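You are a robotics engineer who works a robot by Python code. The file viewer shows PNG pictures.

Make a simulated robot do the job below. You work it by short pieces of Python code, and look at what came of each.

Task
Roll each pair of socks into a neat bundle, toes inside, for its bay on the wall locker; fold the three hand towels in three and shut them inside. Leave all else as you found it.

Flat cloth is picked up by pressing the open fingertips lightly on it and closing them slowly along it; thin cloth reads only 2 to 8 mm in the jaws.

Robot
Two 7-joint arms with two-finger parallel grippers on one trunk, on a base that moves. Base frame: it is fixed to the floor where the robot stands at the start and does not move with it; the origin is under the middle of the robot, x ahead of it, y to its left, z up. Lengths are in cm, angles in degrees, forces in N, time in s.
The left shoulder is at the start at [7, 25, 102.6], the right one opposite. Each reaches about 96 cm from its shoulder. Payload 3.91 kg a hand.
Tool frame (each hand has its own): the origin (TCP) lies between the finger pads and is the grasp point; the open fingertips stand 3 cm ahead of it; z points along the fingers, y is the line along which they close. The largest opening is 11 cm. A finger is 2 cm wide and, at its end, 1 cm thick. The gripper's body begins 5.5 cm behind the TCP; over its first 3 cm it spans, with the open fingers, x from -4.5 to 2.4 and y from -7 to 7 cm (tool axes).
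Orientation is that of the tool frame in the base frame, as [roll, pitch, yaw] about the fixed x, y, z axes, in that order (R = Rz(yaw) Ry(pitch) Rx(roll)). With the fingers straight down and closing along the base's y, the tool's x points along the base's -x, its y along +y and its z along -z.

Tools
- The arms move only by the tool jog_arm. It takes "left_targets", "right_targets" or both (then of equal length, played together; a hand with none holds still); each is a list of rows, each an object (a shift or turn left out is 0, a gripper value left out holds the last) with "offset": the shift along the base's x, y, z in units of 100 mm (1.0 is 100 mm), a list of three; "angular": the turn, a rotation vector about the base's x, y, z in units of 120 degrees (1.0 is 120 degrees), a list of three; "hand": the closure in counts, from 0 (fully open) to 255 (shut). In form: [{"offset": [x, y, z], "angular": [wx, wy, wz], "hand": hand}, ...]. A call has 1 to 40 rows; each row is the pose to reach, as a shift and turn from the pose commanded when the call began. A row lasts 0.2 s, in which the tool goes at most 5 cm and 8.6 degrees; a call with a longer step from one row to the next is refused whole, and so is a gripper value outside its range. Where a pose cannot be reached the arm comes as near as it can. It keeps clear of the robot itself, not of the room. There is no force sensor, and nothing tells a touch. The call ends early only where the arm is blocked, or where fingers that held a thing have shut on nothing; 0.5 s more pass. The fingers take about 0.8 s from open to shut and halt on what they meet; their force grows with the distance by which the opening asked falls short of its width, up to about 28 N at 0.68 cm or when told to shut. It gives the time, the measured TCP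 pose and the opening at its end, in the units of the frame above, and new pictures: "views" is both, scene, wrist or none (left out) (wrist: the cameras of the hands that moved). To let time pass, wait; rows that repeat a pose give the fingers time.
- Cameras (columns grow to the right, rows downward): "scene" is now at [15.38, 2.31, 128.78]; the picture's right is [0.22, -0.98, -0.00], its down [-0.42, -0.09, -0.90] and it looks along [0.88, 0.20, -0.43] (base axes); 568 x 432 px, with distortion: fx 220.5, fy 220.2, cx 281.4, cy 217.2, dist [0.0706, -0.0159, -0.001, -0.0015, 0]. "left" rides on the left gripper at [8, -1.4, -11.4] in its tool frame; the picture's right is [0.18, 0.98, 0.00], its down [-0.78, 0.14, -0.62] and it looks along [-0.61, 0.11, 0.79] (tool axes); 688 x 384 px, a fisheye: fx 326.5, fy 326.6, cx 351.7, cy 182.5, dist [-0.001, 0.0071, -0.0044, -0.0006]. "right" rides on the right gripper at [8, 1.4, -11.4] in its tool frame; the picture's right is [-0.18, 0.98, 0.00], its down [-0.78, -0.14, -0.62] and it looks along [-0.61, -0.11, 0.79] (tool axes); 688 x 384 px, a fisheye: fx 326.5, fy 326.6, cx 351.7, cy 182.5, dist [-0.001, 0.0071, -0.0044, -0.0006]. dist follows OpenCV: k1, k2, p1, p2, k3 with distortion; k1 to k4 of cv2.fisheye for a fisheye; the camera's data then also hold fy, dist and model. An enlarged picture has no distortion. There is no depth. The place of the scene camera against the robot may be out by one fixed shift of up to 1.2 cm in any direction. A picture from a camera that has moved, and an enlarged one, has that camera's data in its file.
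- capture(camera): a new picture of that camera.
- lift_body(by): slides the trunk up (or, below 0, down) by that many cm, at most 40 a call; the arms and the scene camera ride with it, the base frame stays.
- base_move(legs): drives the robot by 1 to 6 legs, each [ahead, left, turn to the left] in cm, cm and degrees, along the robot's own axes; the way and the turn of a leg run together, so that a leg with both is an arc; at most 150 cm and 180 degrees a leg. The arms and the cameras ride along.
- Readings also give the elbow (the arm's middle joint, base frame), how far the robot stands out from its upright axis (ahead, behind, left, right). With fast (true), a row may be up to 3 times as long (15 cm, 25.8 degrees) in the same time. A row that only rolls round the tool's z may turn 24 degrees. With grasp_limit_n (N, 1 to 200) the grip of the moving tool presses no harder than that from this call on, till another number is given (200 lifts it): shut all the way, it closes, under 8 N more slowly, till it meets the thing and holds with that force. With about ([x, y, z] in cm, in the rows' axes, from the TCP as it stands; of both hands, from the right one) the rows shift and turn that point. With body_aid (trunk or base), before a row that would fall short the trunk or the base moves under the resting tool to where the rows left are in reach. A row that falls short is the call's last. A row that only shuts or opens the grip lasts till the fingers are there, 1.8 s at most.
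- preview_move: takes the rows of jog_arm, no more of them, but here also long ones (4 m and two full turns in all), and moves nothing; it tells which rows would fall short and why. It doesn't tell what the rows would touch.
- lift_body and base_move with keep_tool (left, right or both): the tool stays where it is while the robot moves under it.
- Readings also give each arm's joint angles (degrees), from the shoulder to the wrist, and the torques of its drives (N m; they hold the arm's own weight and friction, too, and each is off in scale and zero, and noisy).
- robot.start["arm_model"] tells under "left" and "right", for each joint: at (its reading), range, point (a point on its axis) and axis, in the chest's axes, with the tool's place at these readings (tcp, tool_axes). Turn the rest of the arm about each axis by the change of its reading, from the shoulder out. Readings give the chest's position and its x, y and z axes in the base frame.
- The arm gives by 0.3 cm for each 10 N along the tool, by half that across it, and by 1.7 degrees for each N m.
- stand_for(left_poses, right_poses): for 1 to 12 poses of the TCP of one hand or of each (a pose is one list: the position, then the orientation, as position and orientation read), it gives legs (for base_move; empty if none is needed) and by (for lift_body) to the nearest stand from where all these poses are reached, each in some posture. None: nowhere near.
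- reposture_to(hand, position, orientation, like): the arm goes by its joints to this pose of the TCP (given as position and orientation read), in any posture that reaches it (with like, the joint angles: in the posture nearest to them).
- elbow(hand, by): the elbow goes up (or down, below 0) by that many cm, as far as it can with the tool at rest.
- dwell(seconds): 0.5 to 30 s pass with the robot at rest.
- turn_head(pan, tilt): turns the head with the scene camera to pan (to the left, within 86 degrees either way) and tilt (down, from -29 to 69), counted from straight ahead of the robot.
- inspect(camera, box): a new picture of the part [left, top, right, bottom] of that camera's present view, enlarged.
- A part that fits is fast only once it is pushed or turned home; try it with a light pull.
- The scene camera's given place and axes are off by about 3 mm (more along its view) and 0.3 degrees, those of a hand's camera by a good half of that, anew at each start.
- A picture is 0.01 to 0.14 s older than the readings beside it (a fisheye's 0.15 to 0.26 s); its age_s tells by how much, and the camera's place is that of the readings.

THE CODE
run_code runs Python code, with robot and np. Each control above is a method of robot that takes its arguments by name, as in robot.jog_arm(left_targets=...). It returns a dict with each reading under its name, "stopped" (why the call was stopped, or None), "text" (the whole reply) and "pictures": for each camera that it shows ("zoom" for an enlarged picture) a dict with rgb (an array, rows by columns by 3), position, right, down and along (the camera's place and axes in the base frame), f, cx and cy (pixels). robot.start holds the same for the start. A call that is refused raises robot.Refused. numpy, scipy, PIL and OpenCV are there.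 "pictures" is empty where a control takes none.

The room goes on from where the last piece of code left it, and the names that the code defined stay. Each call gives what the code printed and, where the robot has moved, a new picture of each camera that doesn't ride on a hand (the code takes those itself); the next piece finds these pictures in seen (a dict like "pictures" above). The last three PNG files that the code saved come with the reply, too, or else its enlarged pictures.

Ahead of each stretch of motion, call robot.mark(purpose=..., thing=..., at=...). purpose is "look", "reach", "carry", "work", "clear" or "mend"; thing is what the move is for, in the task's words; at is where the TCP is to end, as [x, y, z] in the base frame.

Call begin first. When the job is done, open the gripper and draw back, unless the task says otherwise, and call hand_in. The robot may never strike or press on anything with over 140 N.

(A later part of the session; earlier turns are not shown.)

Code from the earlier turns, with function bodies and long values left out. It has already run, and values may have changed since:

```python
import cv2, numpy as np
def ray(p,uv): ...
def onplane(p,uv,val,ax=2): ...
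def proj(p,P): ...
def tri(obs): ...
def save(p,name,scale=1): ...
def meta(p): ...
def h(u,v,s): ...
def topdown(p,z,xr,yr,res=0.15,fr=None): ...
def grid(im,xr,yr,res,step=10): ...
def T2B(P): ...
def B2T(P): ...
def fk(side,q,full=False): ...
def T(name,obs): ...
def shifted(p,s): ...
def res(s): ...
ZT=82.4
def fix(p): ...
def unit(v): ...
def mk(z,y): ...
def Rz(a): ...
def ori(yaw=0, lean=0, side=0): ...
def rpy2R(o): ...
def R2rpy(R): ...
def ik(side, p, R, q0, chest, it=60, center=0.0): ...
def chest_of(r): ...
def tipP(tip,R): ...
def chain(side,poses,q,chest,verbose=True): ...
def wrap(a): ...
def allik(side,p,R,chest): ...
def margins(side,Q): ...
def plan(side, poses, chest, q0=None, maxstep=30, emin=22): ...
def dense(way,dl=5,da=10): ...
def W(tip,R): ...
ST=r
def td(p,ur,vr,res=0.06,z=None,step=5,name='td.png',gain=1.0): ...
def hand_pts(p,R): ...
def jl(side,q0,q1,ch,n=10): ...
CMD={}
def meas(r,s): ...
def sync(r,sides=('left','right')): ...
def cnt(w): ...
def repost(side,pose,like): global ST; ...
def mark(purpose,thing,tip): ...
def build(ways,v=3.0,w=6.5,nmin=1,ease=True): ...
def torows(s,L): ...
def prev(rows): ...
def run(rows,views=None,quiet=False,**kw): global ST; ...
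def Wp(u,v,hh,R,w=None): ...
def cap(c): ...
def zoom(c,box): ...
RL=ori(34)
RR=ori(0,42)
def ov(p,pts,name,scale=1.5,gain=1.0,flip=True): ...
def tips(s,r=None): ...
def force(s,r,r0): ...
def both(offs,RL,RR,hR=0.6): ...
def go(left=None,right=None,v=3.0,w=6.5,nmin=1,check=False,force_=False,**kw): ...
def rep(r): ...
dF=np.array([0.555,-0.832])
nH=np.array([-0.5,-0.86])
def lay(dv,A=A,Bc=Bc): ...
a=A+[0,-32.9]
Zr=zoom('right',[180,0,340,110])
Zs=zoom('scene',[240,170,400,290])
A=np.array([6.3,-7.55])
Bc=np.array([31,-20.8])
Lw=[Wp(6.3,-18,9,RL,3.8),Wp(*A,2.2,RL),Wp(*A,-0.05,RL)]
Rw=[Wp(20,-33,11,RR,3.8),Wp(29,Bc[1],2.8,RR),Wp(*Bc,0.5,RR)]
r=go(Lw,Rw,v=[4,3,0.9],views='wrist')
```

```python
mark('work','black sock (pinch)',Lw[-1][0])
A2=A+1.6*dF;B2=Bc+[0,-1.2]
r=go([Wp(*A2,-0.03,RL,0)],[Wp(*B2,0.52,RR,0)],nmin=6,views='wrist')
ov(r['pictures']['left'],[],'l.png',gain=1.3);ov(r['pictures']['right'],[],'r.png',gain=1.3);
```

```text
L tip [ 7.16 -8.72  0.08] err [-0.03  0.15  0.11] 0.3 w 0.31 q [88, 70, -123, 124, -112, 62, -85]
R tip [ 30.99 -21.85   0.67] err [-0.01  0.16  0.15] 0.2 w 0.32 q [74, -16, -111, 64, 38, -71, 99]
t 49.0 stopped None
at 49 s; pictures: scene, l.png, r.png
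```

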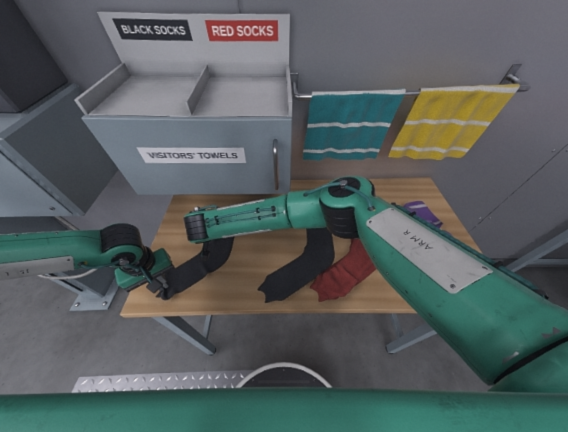

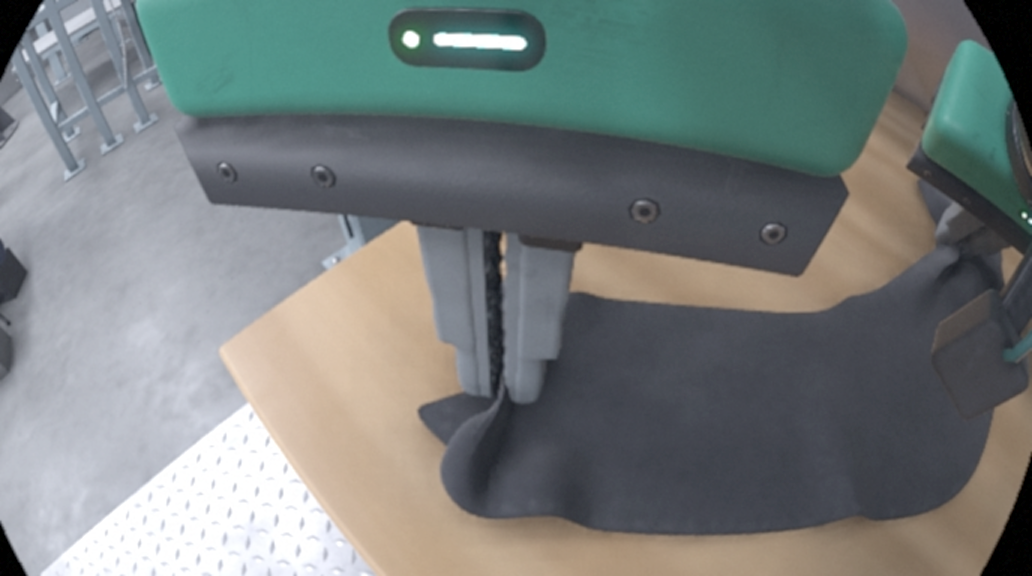

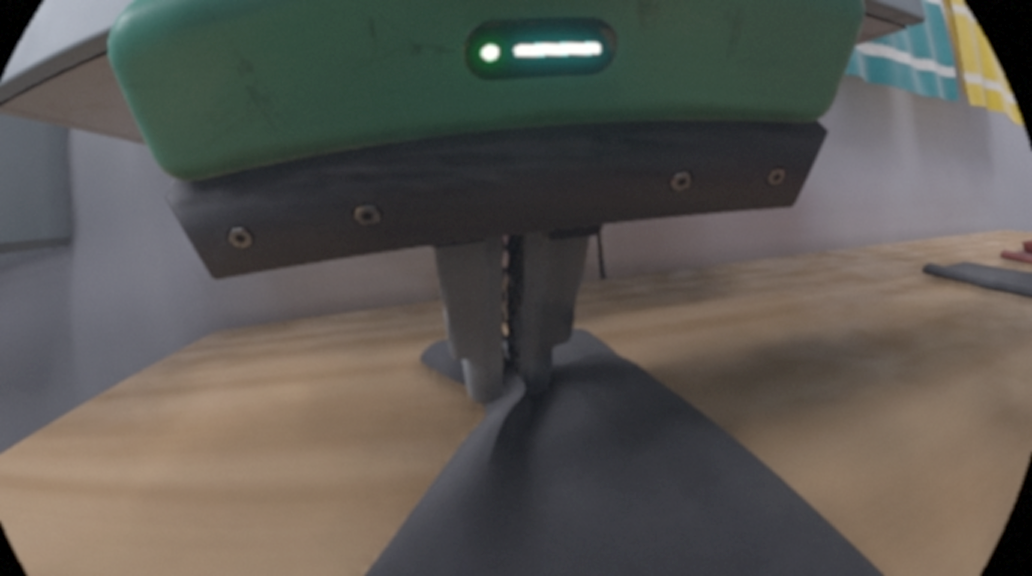

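```python
a=A2+[0,-32.9];b=B2+[0,-32.9]
Lw=[Wp(5,-8.5,5,RL),Wp(4,-10,11,RL),Wp(4,-26,11.3,RL),Wp(*(a+8*nH),10,RL)]
Rw=[Wp(26,-25.5,5.6,RR),Wp(21.3,-30.8,11.6,RR),Wp(21.5,-46.6,11.9,RR),Wp(*(b+8*nH),10.6,RR)]
mark('carry','black sock',(*a,ZT+3))
r=go(Lw,Rw,v=2.5,views='wrist')
ov(r['pictures']['left'],[],'l.png',gain=1.3);ov(r['pictures']['right'],[],'r.png',gain=1.3);
```

```text
L tip [  3.16 -48.67   9.94] err [-0.01 -0.02 -0.06] 0.4 w 0.31 q [90, 9, -105, 118, -97, 76, -35]
R tip [ 27.02 -61.89  10.59] err [ 0.02 -0.11 -0.01] 0.2 w 0.31 q [93, 43, -118, 121, 32, -67, 98]
t 54.9 stopped None
at 55 s; pictures: scene, l.png, r.png
```

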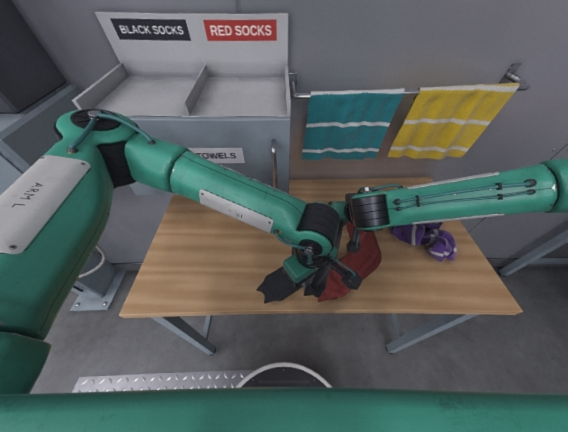

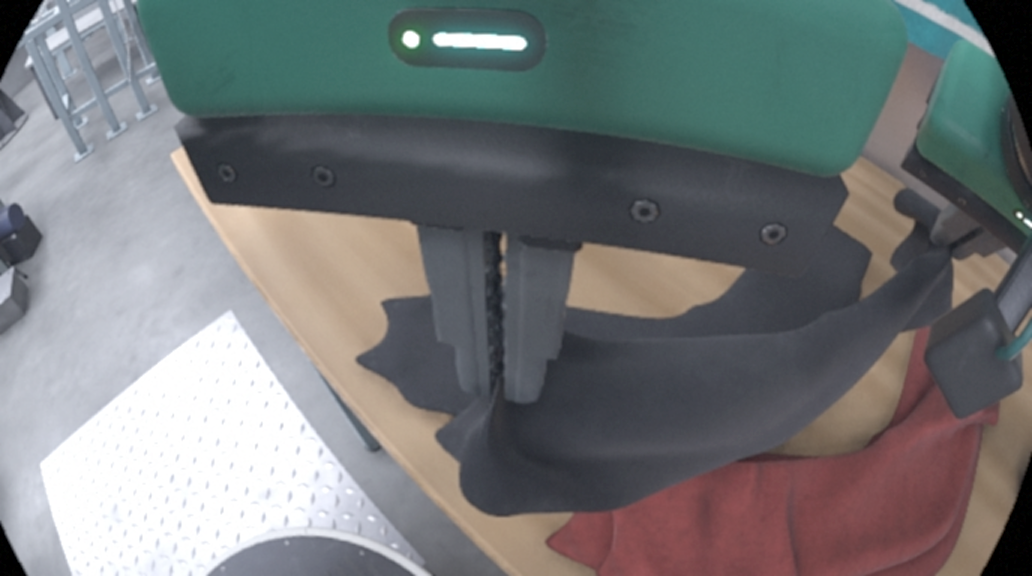

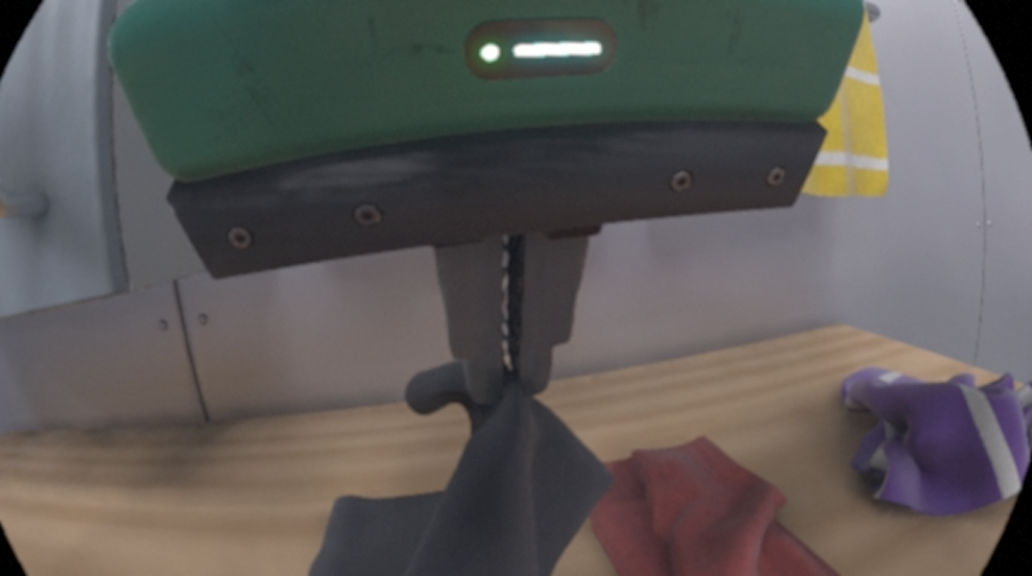

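```python
Lw=[Wp(*(a+4.0*nH),6.8,RL),Wp(*(a+1.0*nH),3.2,RL),Wp(*a,0.25,RL)]
Rw=[Wp(29.8,-58.2,7.4,RR),Wp(31.1,-55.9,3.8,RR),Wp(*b,0.95,RR)]
r=go(Lw,Rw,v=[2,1.6,1.2],views='wrist')
ov(r['pictures']['left'],[],'l.png',gain=1.4);ov(r['pictures']['right'],[],'r.png',gain=1.4);
```

```text
L tip [  7.19 -41.77   0.3 ] err [-0.    0.01  0.05] 0.2 w 0.31 q [84, 18, -115, 115, -108, 68, -44]
R tip [ 31.01 -55.02   1.  ] err [ 0.01 -0.11  0.05] 0.2 w 0.31 q [82, 29, -117, 104, 26, -64, 102]
t 57.5 stopped None
at 57 s; pictures: scene, l.png, r.png
```

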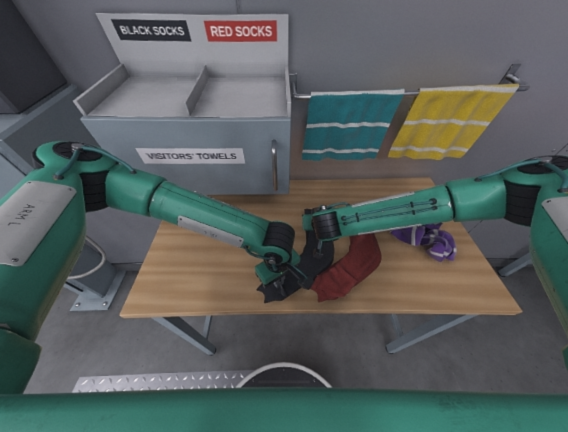

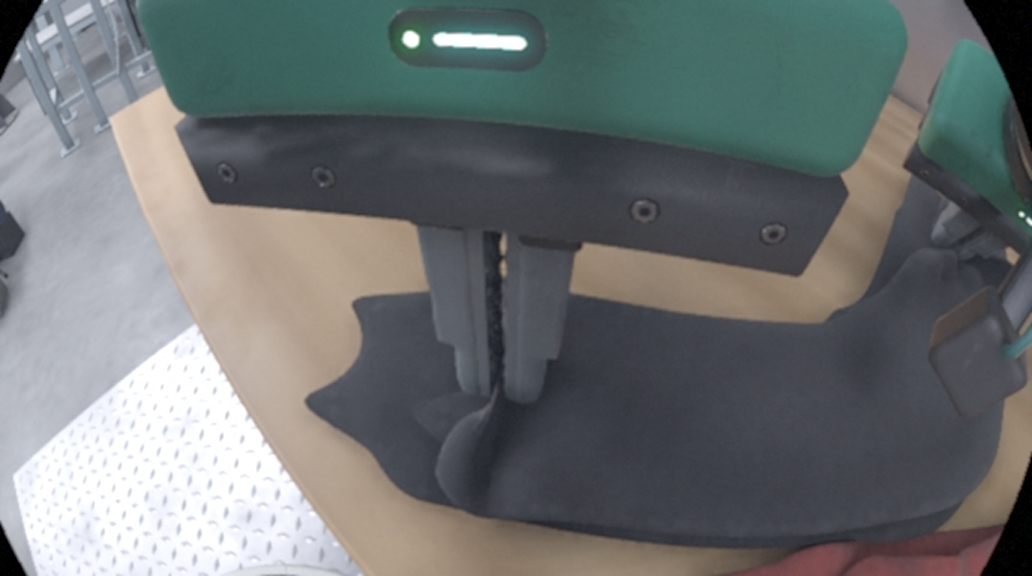

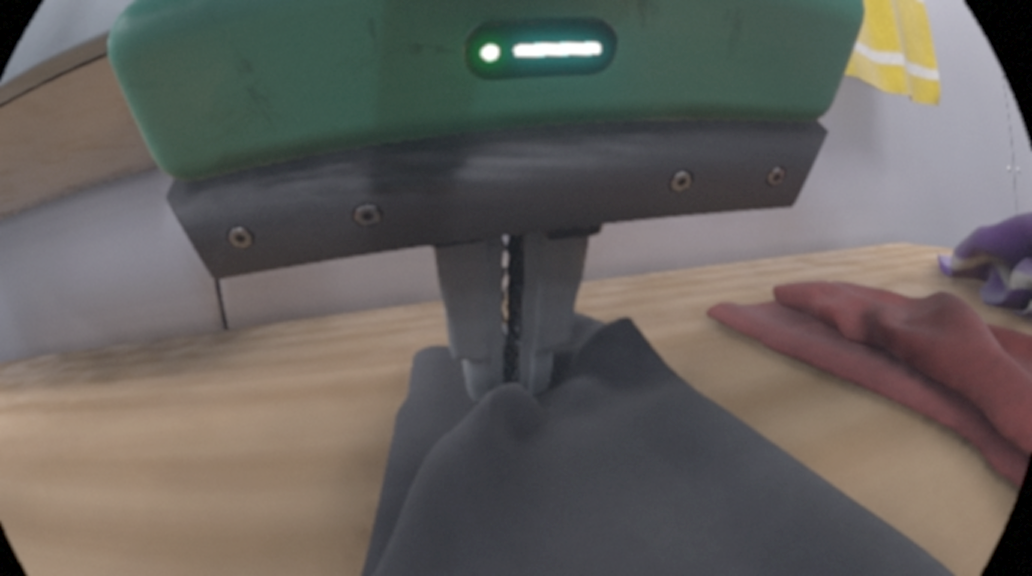

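```python
a0=A+[0,-32.9]-0.5*dF;b0=Bc+[0,-32.9]+[0,0.3]
mark('clear','black sock',(5,-15,ZT+15))
r=go([Wp(*a,0.18,RL),Wp(*a0,0.18,RL,4.3),Wp(*a0,3,RL),Wp(5,-15,12,RL)],[Wp(*b,0.88,RR),Wp(*b0,0.88,RR,4.3),Wp(29.3,b0[1]-0.5,3.5,RR),Wp(24,-84,16,ori(15,15))],nmin=[1,4,2,1],v=3.5,views='wrist')
Z=zoom('scene',[240,185,410,315]); td(Z,(-3,42),(-82,-30),0.05,gain=1.5)
save(Z,'z.png',1.7)
```

```text
L tip [  4.84 -14.9   11.95] err [-0.16  0.09 -0.05] 0.3 w 4.37 q [102, 68, -119, 137, -101, 74, -76]
R tip [ 23.94 -84.09  16.  ] err [-0.05 -0.09  0.  ] 0.2 w 4.3 q [112, 70, -122, 109, 86, -63, 24]
t 62.6 stopped None
at 63 s; pictures: scene, td.png, z.png
```

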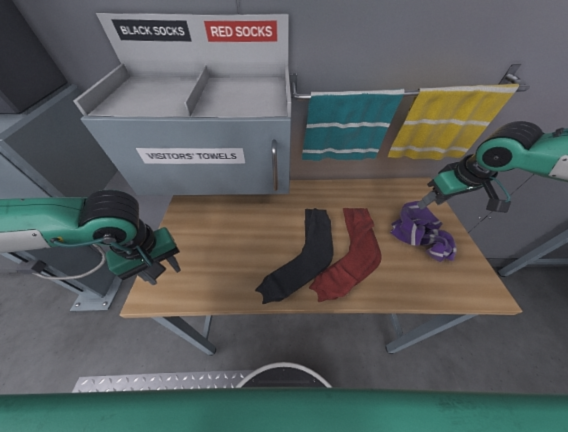

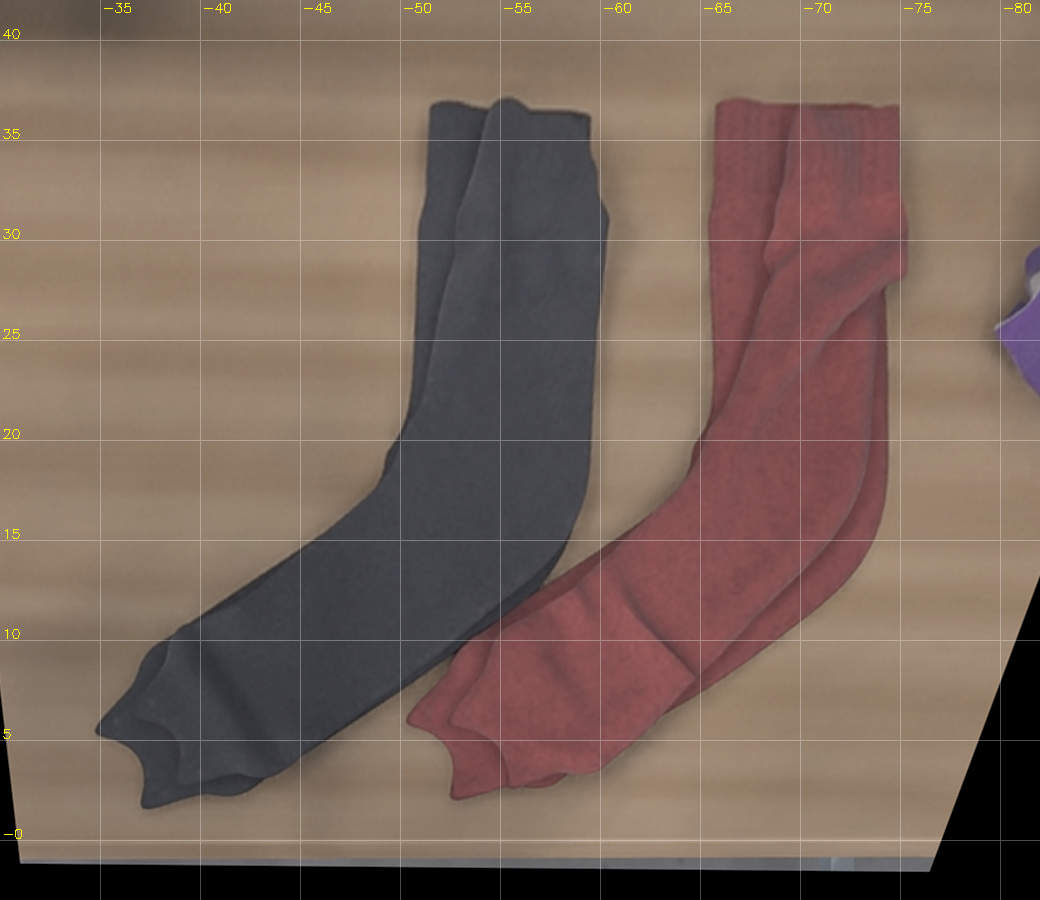

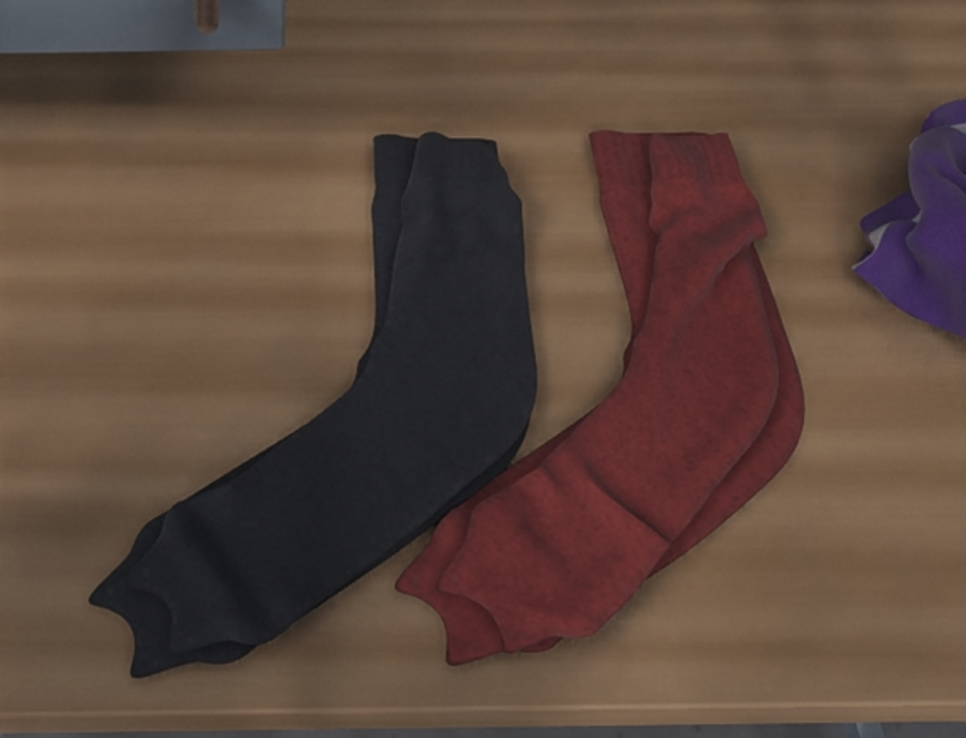

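```python
class Line:
    def __init__(s,P0,yaw):
        s.P=np.array(P0,float);s.yaw=yaw;a=np.radians(yaw);s.d=np.array([np.sin(a),-np.cos(a)]);s.n=np.array([np.cos(a),np.sin(a)])
    def pt(s,x,lat=0): return s.P+x*s.d+lat*s.n
    def wp(s,x,hh,side=0,w=None,lat=0,dyaw=0): return Wp(*s.pt(x,lat),hh,ori(s.yaw+dyaw,0,side),w)
    def loc(s,P): q=np.array(P)[:2]-s.P; return np.round([q@s.d,q@s.n]+([P[2]-ZT] if len(P)>2 else []),1)
LN=Line((4,-51.4),35)
def views(box=None,gain=1.4,side='right'):
    global PW,PZ
    PW=cap(side);ov(PW,[],'r.png',gain=gain)
    if box is None:
        p,R=meas(ST,side);c=proj(cap('scene'),T2B(p+3*R[:,2]))[0];box=[c[0]-50,c[1]-40,c[0]+50,c[1]+36]
    PZ=zoom('scene',box);ov(PZ,[],'z.png',1.5,gain=gain,flip=False)
Rw=[LN.wp(7,8,0,4.0),LN.wp(4.3,2,0),LN.wp(4.3,0.0,0)]
mark('reach','red socks (toes)',Rw[-1][0])
r=go(right=Rw,v=[4,3,0.9]);views()
```

```text
L tip [  4.87 -14.9   11.98] err [-0.13  0.09 -0.02] 0.3 w 4.37 q [102, 68, -119, 137, -100, 74, -76]
R tip [  6.35 -54.91   0.21] err [-0.14  0.01  0.21] 0.4 w 4.0 q [91, 29, -126, 124, 69, -61, 64]
t 66.0 stopped None
at 66 s; pictures: scene, r.png, z.png
```

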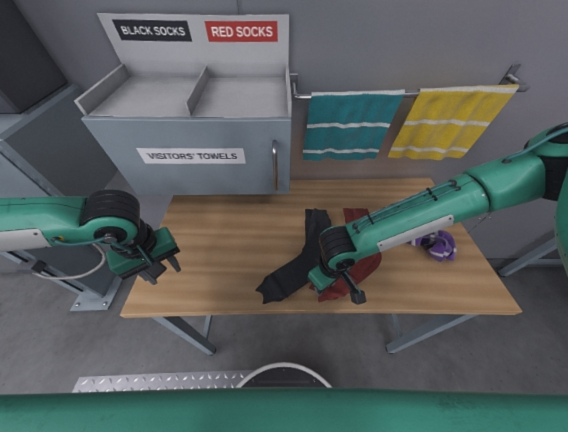

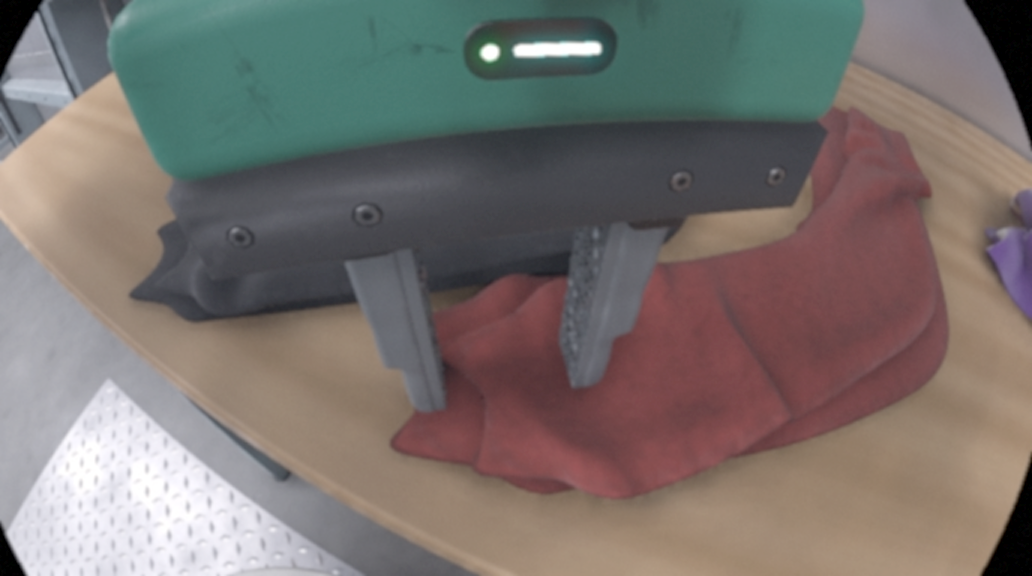

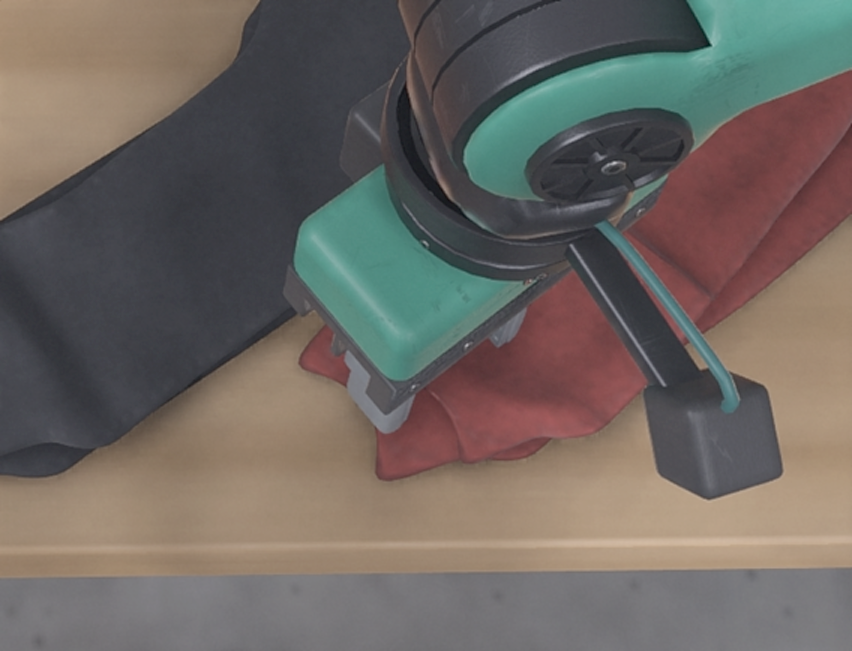

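```python
mark('work','red socks (roll)',LN.wp(12,2,45)[0])
r=go(right=[LN.wp(5.5,0.03,0,0)],nmin=6);ov(cap('right'),[],'a.png',gain=1.4)
r=go(right=[LN.wp(6.0,2.0,6),LN.wp(7.8,3.8,18)],v=1.5);views()
```

```text
L tip [  4.88 -14.9   11.97] err [-0.12  0.09 -0.03] 0.3 w 4.37 q [102, 68, -119, 137, -100, 74, -76]
R tip [  7.04 -55.8    0.22] err [-0.13  0.1   0.19] 0.3 w 0.65 q [92, 31, -126, 123, 70, -61, 62]
t 67.6 stopped None
L tip [  4.89 -14.86  11.96] err [-0.11  0.13 -0.04] 0.3 w 4.37 q [102, 68, -119, 137, -100, 74, -76]
R tip [  8.39 -57.77   3.93] err [-0.11  0.01  0.13] 0.5 w 0.43 q [93, 44, -122, 120, 92, -52, 35]
t 69.4 stopped None
at 70 s; pictures: scene, a.png, r.png, z.png
```

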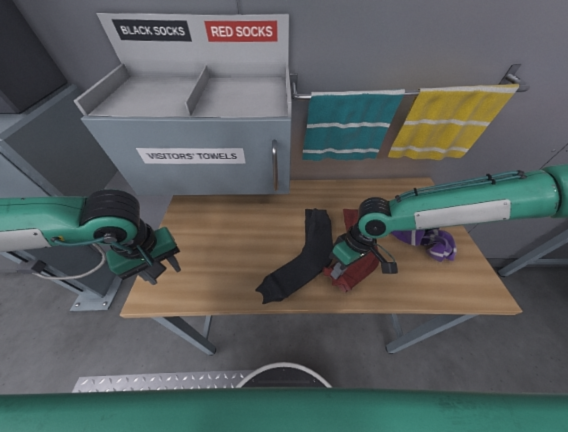

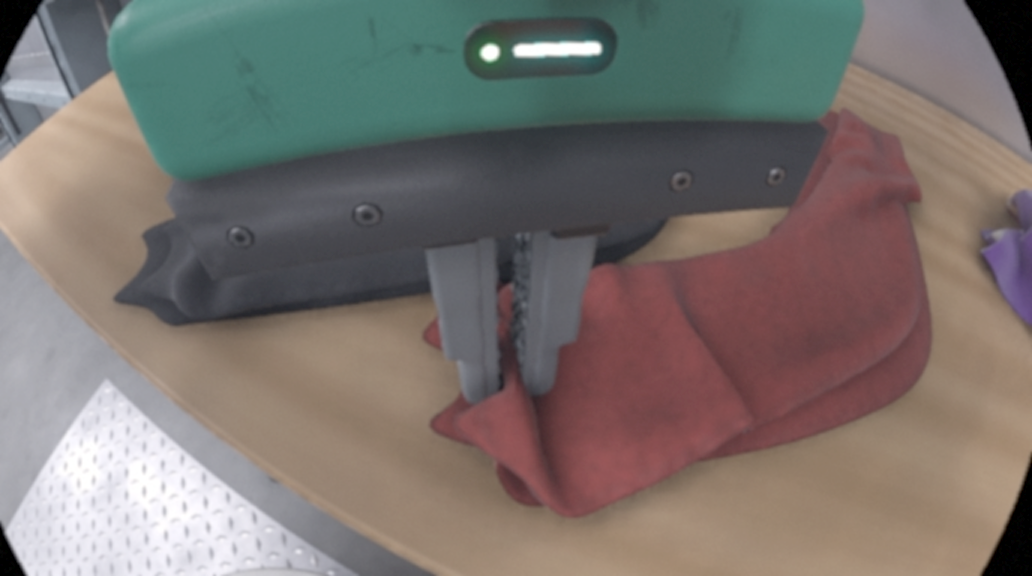

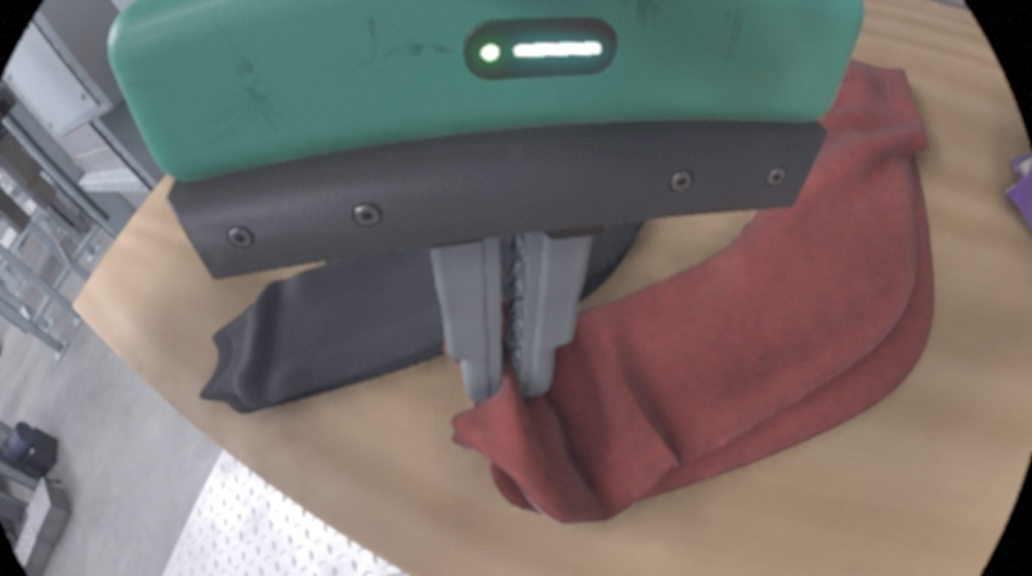

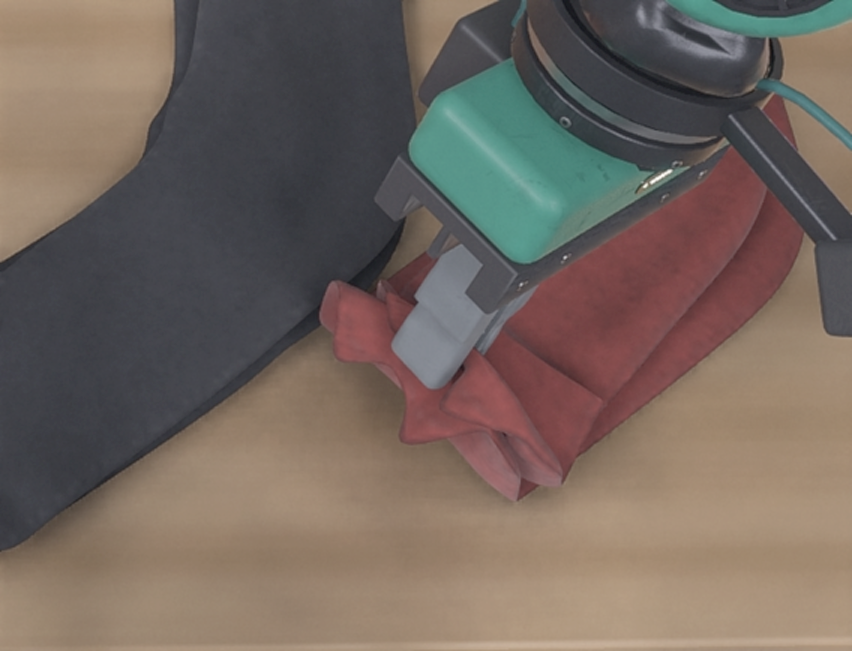

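```python
r=go(right=[LN.wp(10.8,4.2,33),LN.wp(13.5,2.6,48)],v=1.5);views()
```

```text
L tip [  4.9  -14.91  11.97] err [-0.1   0.08 -0.03] 0.3 w 4.37 q [102, 68, -119, 137, -100, 74, -76]
R tip [ 11.76 -62.54   2.56] err [ 0.01 -0.09 -0.04] 0.3 w 0.4 q [79, 53, -111, 98, 132, -61, -13]
t 75.2 stopped None
at 76 s; pictures: scene, r.png, z.png
```

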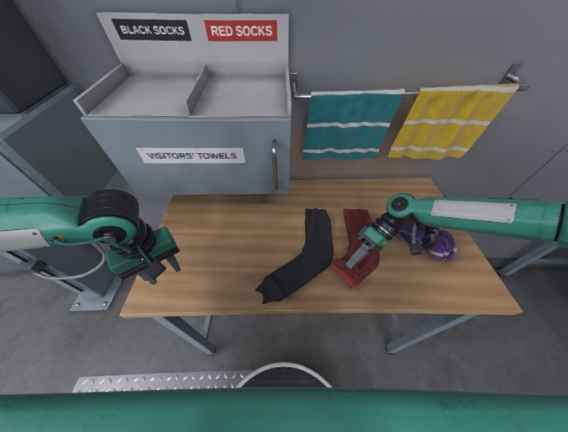

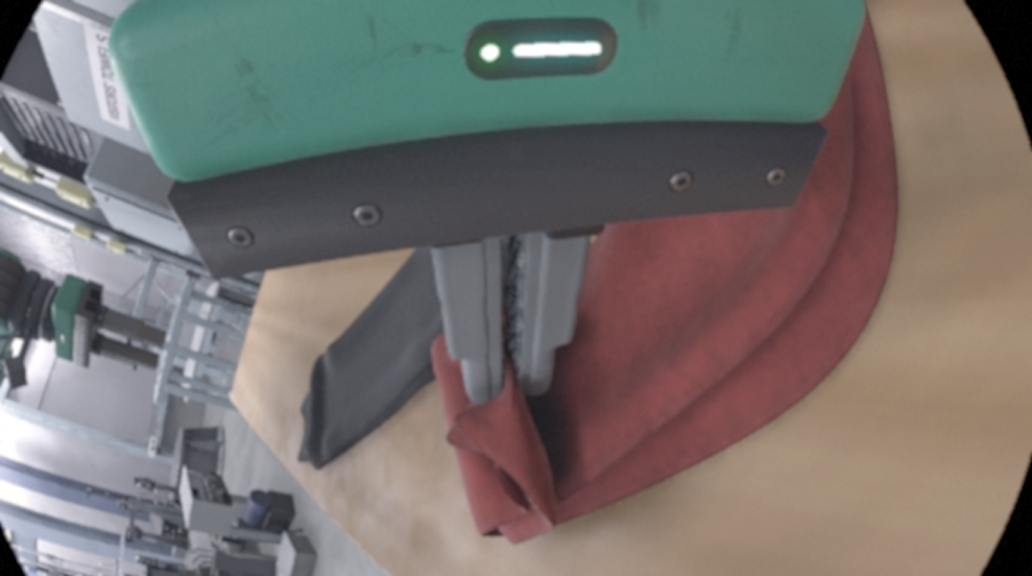

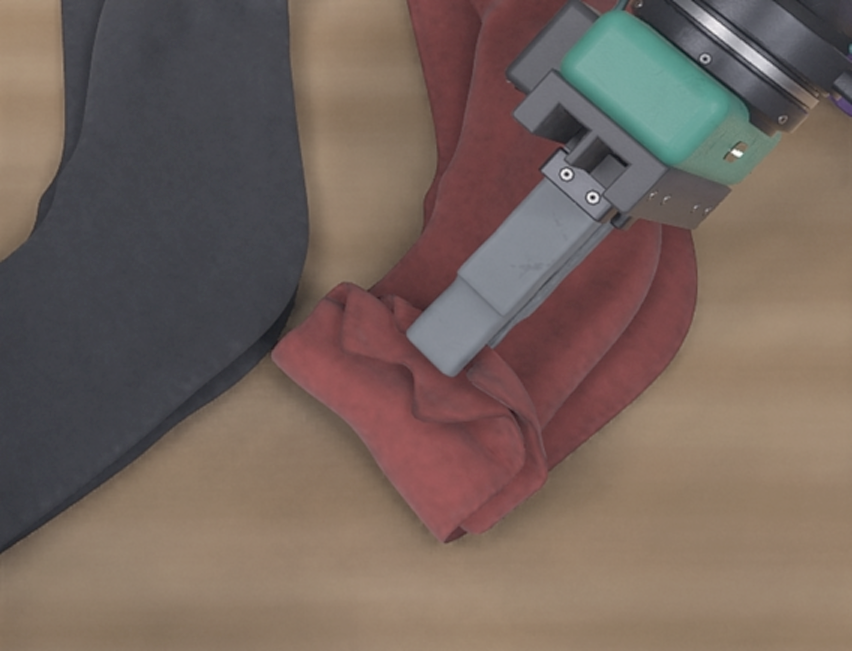

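```python
def release(side='right',w=2.4,back=4.0):
    p,R=CMD[side];w0=ST[side+'_width']
    sg=1 if R[2,1]>0 else -1
    p1=p+sg*R[:,1]*(w-w0)/2
    return [(p1,R,w),(p1-back*R[:,2],R,w)]
r=go(right=release()+[LN.wp(11,8,0,5)],nmin=[2,2,1],v=2.5);views([310,235,400,305])
td(PW,(2,27),(-80,-50),0.035,z=ZT+1.5,gain=1.5);
```

```text
L tip [  4.9  -14.86  11.95] err [-0.1   0.13 -0.05] 0.3 w 4.37 q [102, 68, -119, 137, -100, 74, -76]
R tip [ 10.35 -60.45   8.  ] err [ 0.02 -0.03 -0.  ] 0.4 w 4.97 q [101, 41, -122, 126, 81, -65, 49]
t 81.5 stopped None
at 81 s; pictures: scene, r.png, z.png, td.png
```

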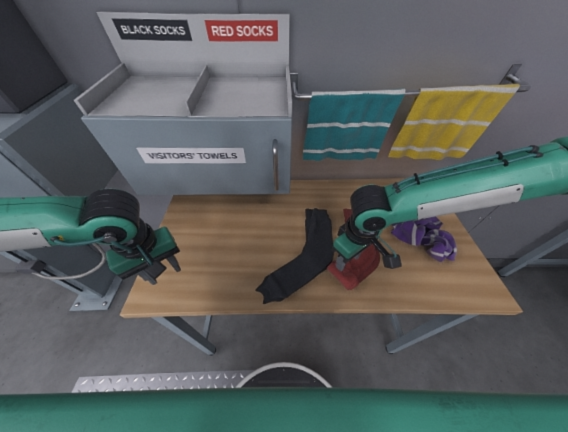

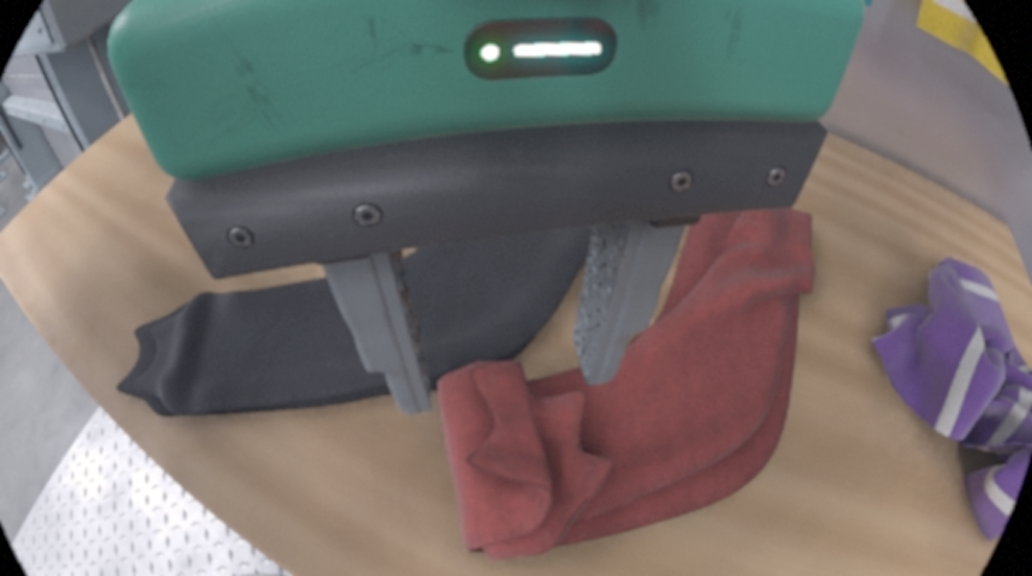

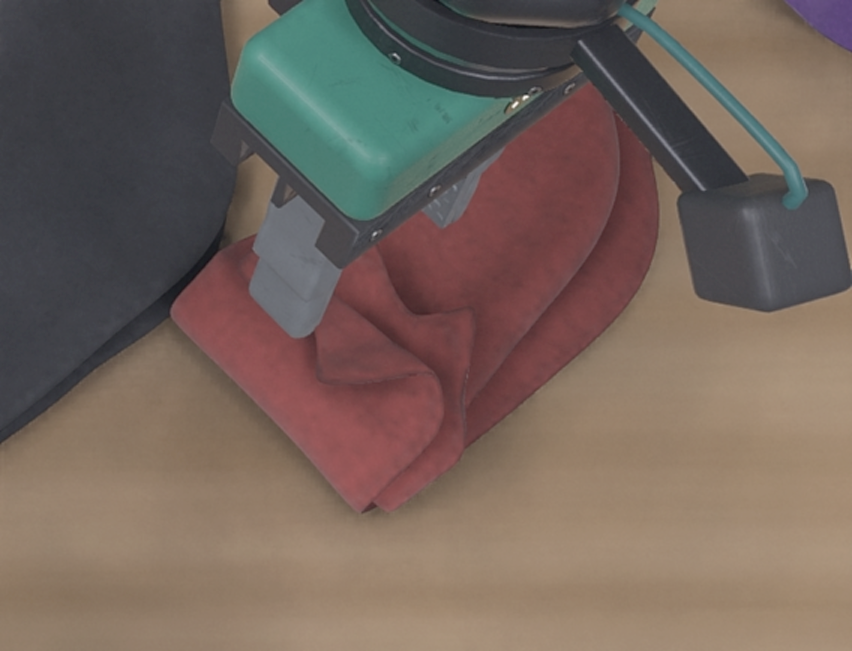

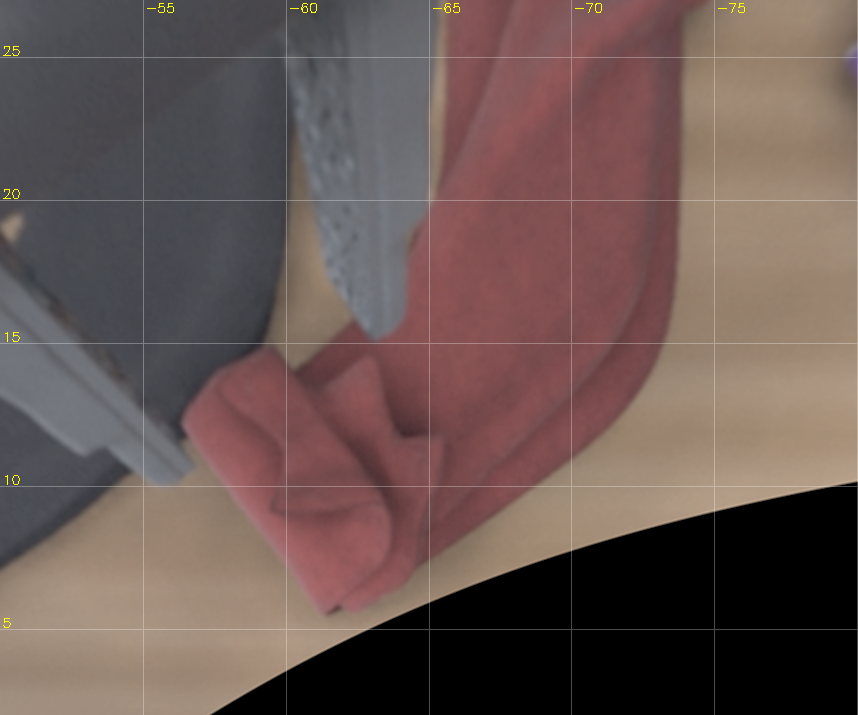

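```python
def pw(u,v,p=None):
    p=p or PW;H,Wd=p['rgb'].shape[:2];return (p,h(Wd*1.5-1-u,H*1.5-1-v,1.5))
def pz(u,v,p=None): return (p or PZ,h(u,v,1.5))
def TL(name,*obs):
    X,e=tri(obs);X=B2T(X);print(name,np.round(X,1),'loc',LN.loc(X),e);return X
TL('near corner',pw(470,549),pz(362,511));TL('far corner',pw(438,386),pz(171,313));TL('horn low',pw(467,459),pz(318,381));TL('horn up',pw(611,461),pz(471,310));TL('side',pw(549,500),pz(441,405));
```

```text
near corner [  5.6 -61.3  82.4] loc [ 9.1 -4.4 -0. ] [0.17, 0.17]
far corner [ 12.1 -56.3  83. ] loc [8.6 3.9 0.6] [0.18, 0.18]
horn low [  8.5 -59.9  85.5] loc [ 9.6 -1.2  3.1] [0.19, 0.19]
horn up [ 11.2 -65.4  84.8] loc [15.6 -2.2  2.4] [0.16, 0.16]
side [  8.4 -63.7  84.6] loc [12.6 -3.5  2.2] [0.42, 0.42]
at 81 s; pictures: none, as the robot has not moved
```

```python
H0=0.12
def jaw(L,sR,sF,hF,lat=0,w=None,hR=None,dyaw=0):
    phi=0
    for i in range(8):
        hr=(H0+1.0*np.sin(phi)) if hR is None else hR;phi=np.arctan2(hF-hr,sF-sR)
    ww=np.hypot(sF-sR,hF-hr)
    return L.wp((sR+sF)/2,(hF+hr)/2,-np.degrees(phi),ww if w is None else w,lat,dyaw)
def raised(x,dz): return (x[0]+[0,0,dz],)+tuple(x[1:])
j0=jaw(LN,7.8,13.4,3.0,-0.3)
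r=go(right=[raised(j0,2.5),j0],v=[2.5,1.2]);ov(cap('right'),[],'a.png',gain=1.4)
r=go(right=[jaw(LN,9.6,13.3,2.5,-0.3),jaw(LN,11.2,13.1,2.0,-0.3)],nmin=3);views()
```

```text
L tip [  4.89 -14.87  11.97] err [-0.1   0.11 -0.03] 0.3 w 4.37 q [102, 68, -119, 137, -100, 74, -76]
R tip [  9.88 -60.29   1.8 ] err [ 0.04 -0.04  0.03] 0.2 w 6.16 q [92, 25, -127, 124, 61, -83, 72]
t 83.1 stopped None
L tip [  4.9  -14.91  11.96] err [-0.1   0.08 -0.04] 0.3 w 4.37 q [102, 68, -119, 137, -100, 74, -76]
R tip [ 10.69 -61.57   1.28] err [-0.02 -0.04 -0.06] 0.1 w 2.18 q [90, 21, -129, 123, 57, -92, 76]
t 84.7 stopped None
at 85 s; pictures: scene, a.png, r.png, z.png
```

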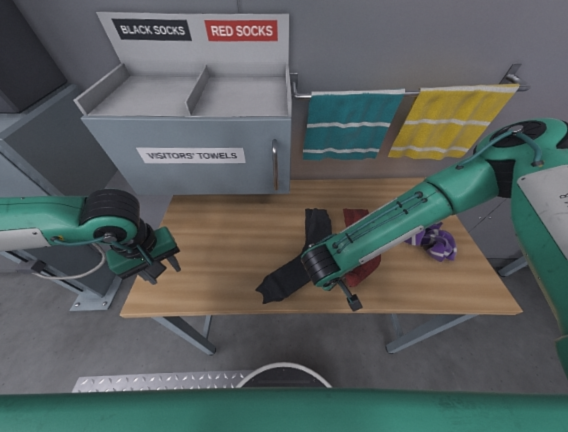

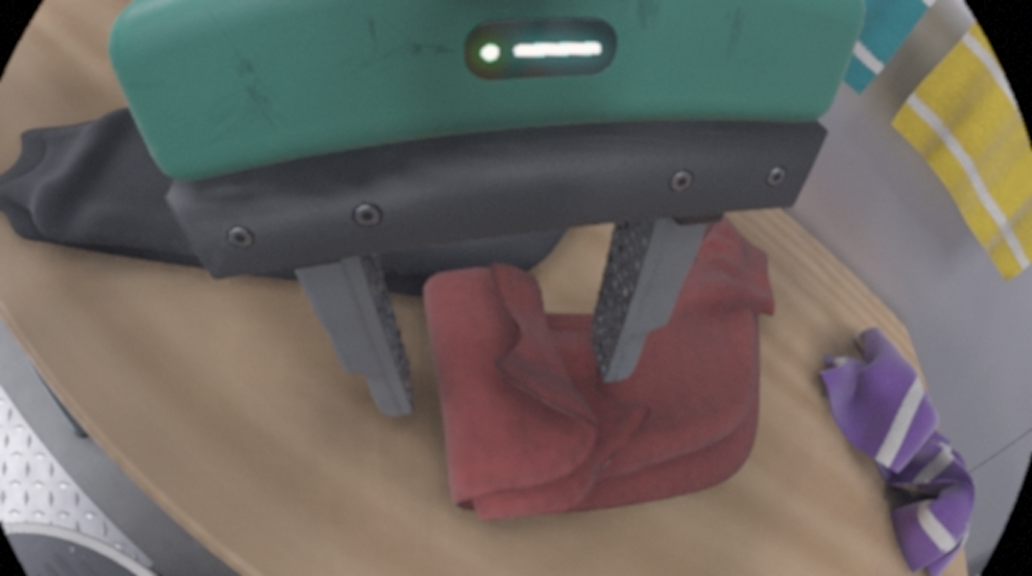

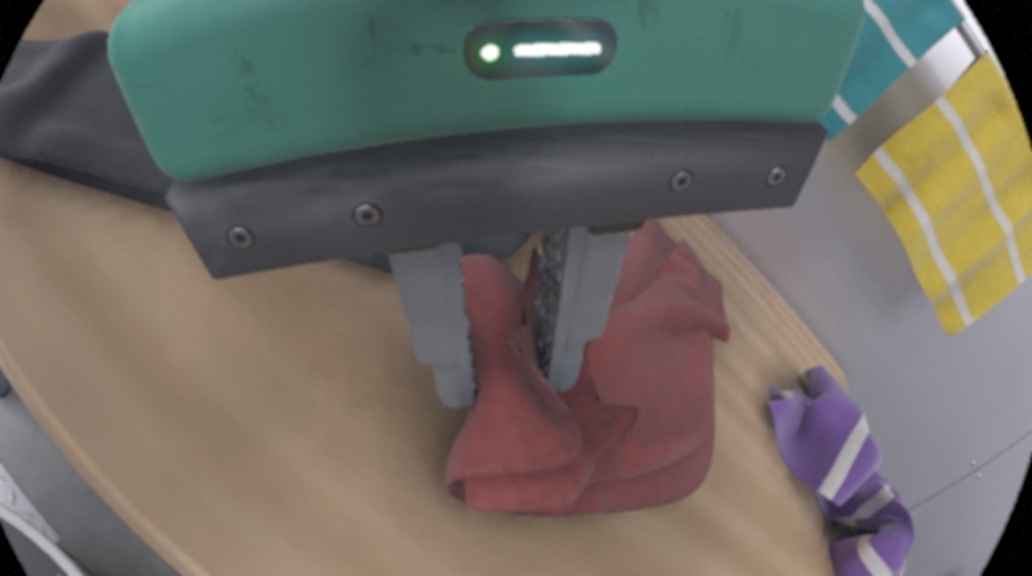

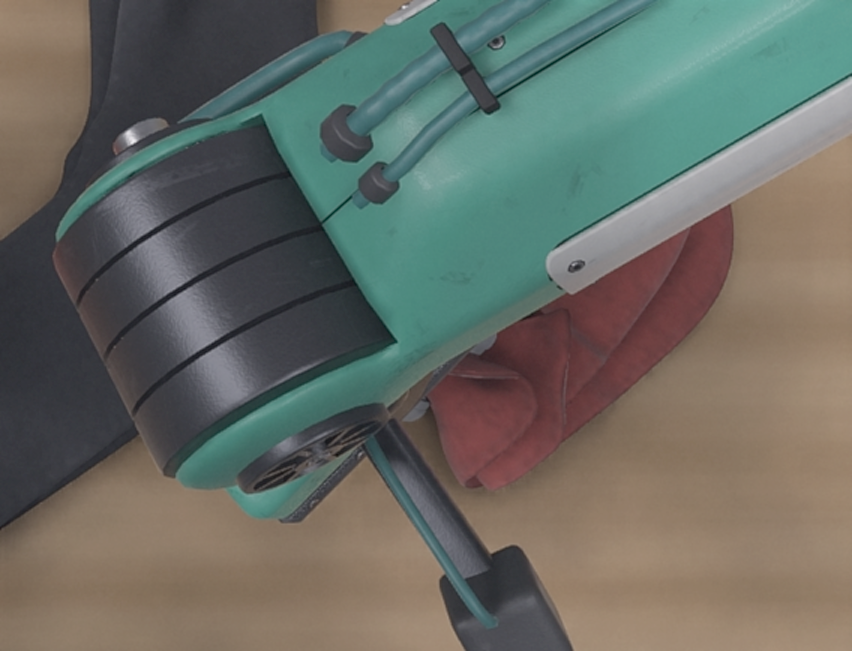

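```python
r=go(right=[LN.wp(12.2,1.0,-36,0,-0.3)],nmin=3);ov(cap('right'),[],'a.png',gain=1.4)
r=go(right=[LN.wp(13.0,3.2,-20,None,-0.3),LN.wp(15.3,4.8,8,None,-0.3)],v=1.5);views()
```

```text
L tip [  4.89 -14.89  11.97] err [-0.11  0.09 -0.03] 0.3 w 4.37 q [102, 68, -119, 137, -100, 74, -76]
R tip [ 10.74 -61.58   1.02] err [-0.02 -0.01  0.01] 0.2 w 0.81 q [89, 20, -129, 122, 56, -94, 77]
t 85.8 stopped None
L tip [  4.89 -14.92  11.97] err [-0.1   0.07 -0.03] 0.3 w 4.37 q [102, 68, -119, 137, -100, 74, -76]
R tip [ 12.5  -64.19   4.71] err [-0.05 -0.09 -0.09] 0.4 w 0.77 q [94, 49, -120, 118, 86, -61, 32]
t 88.4 stopped None
at 89 s; pictures: scene, a.png, r.png, z.png
```

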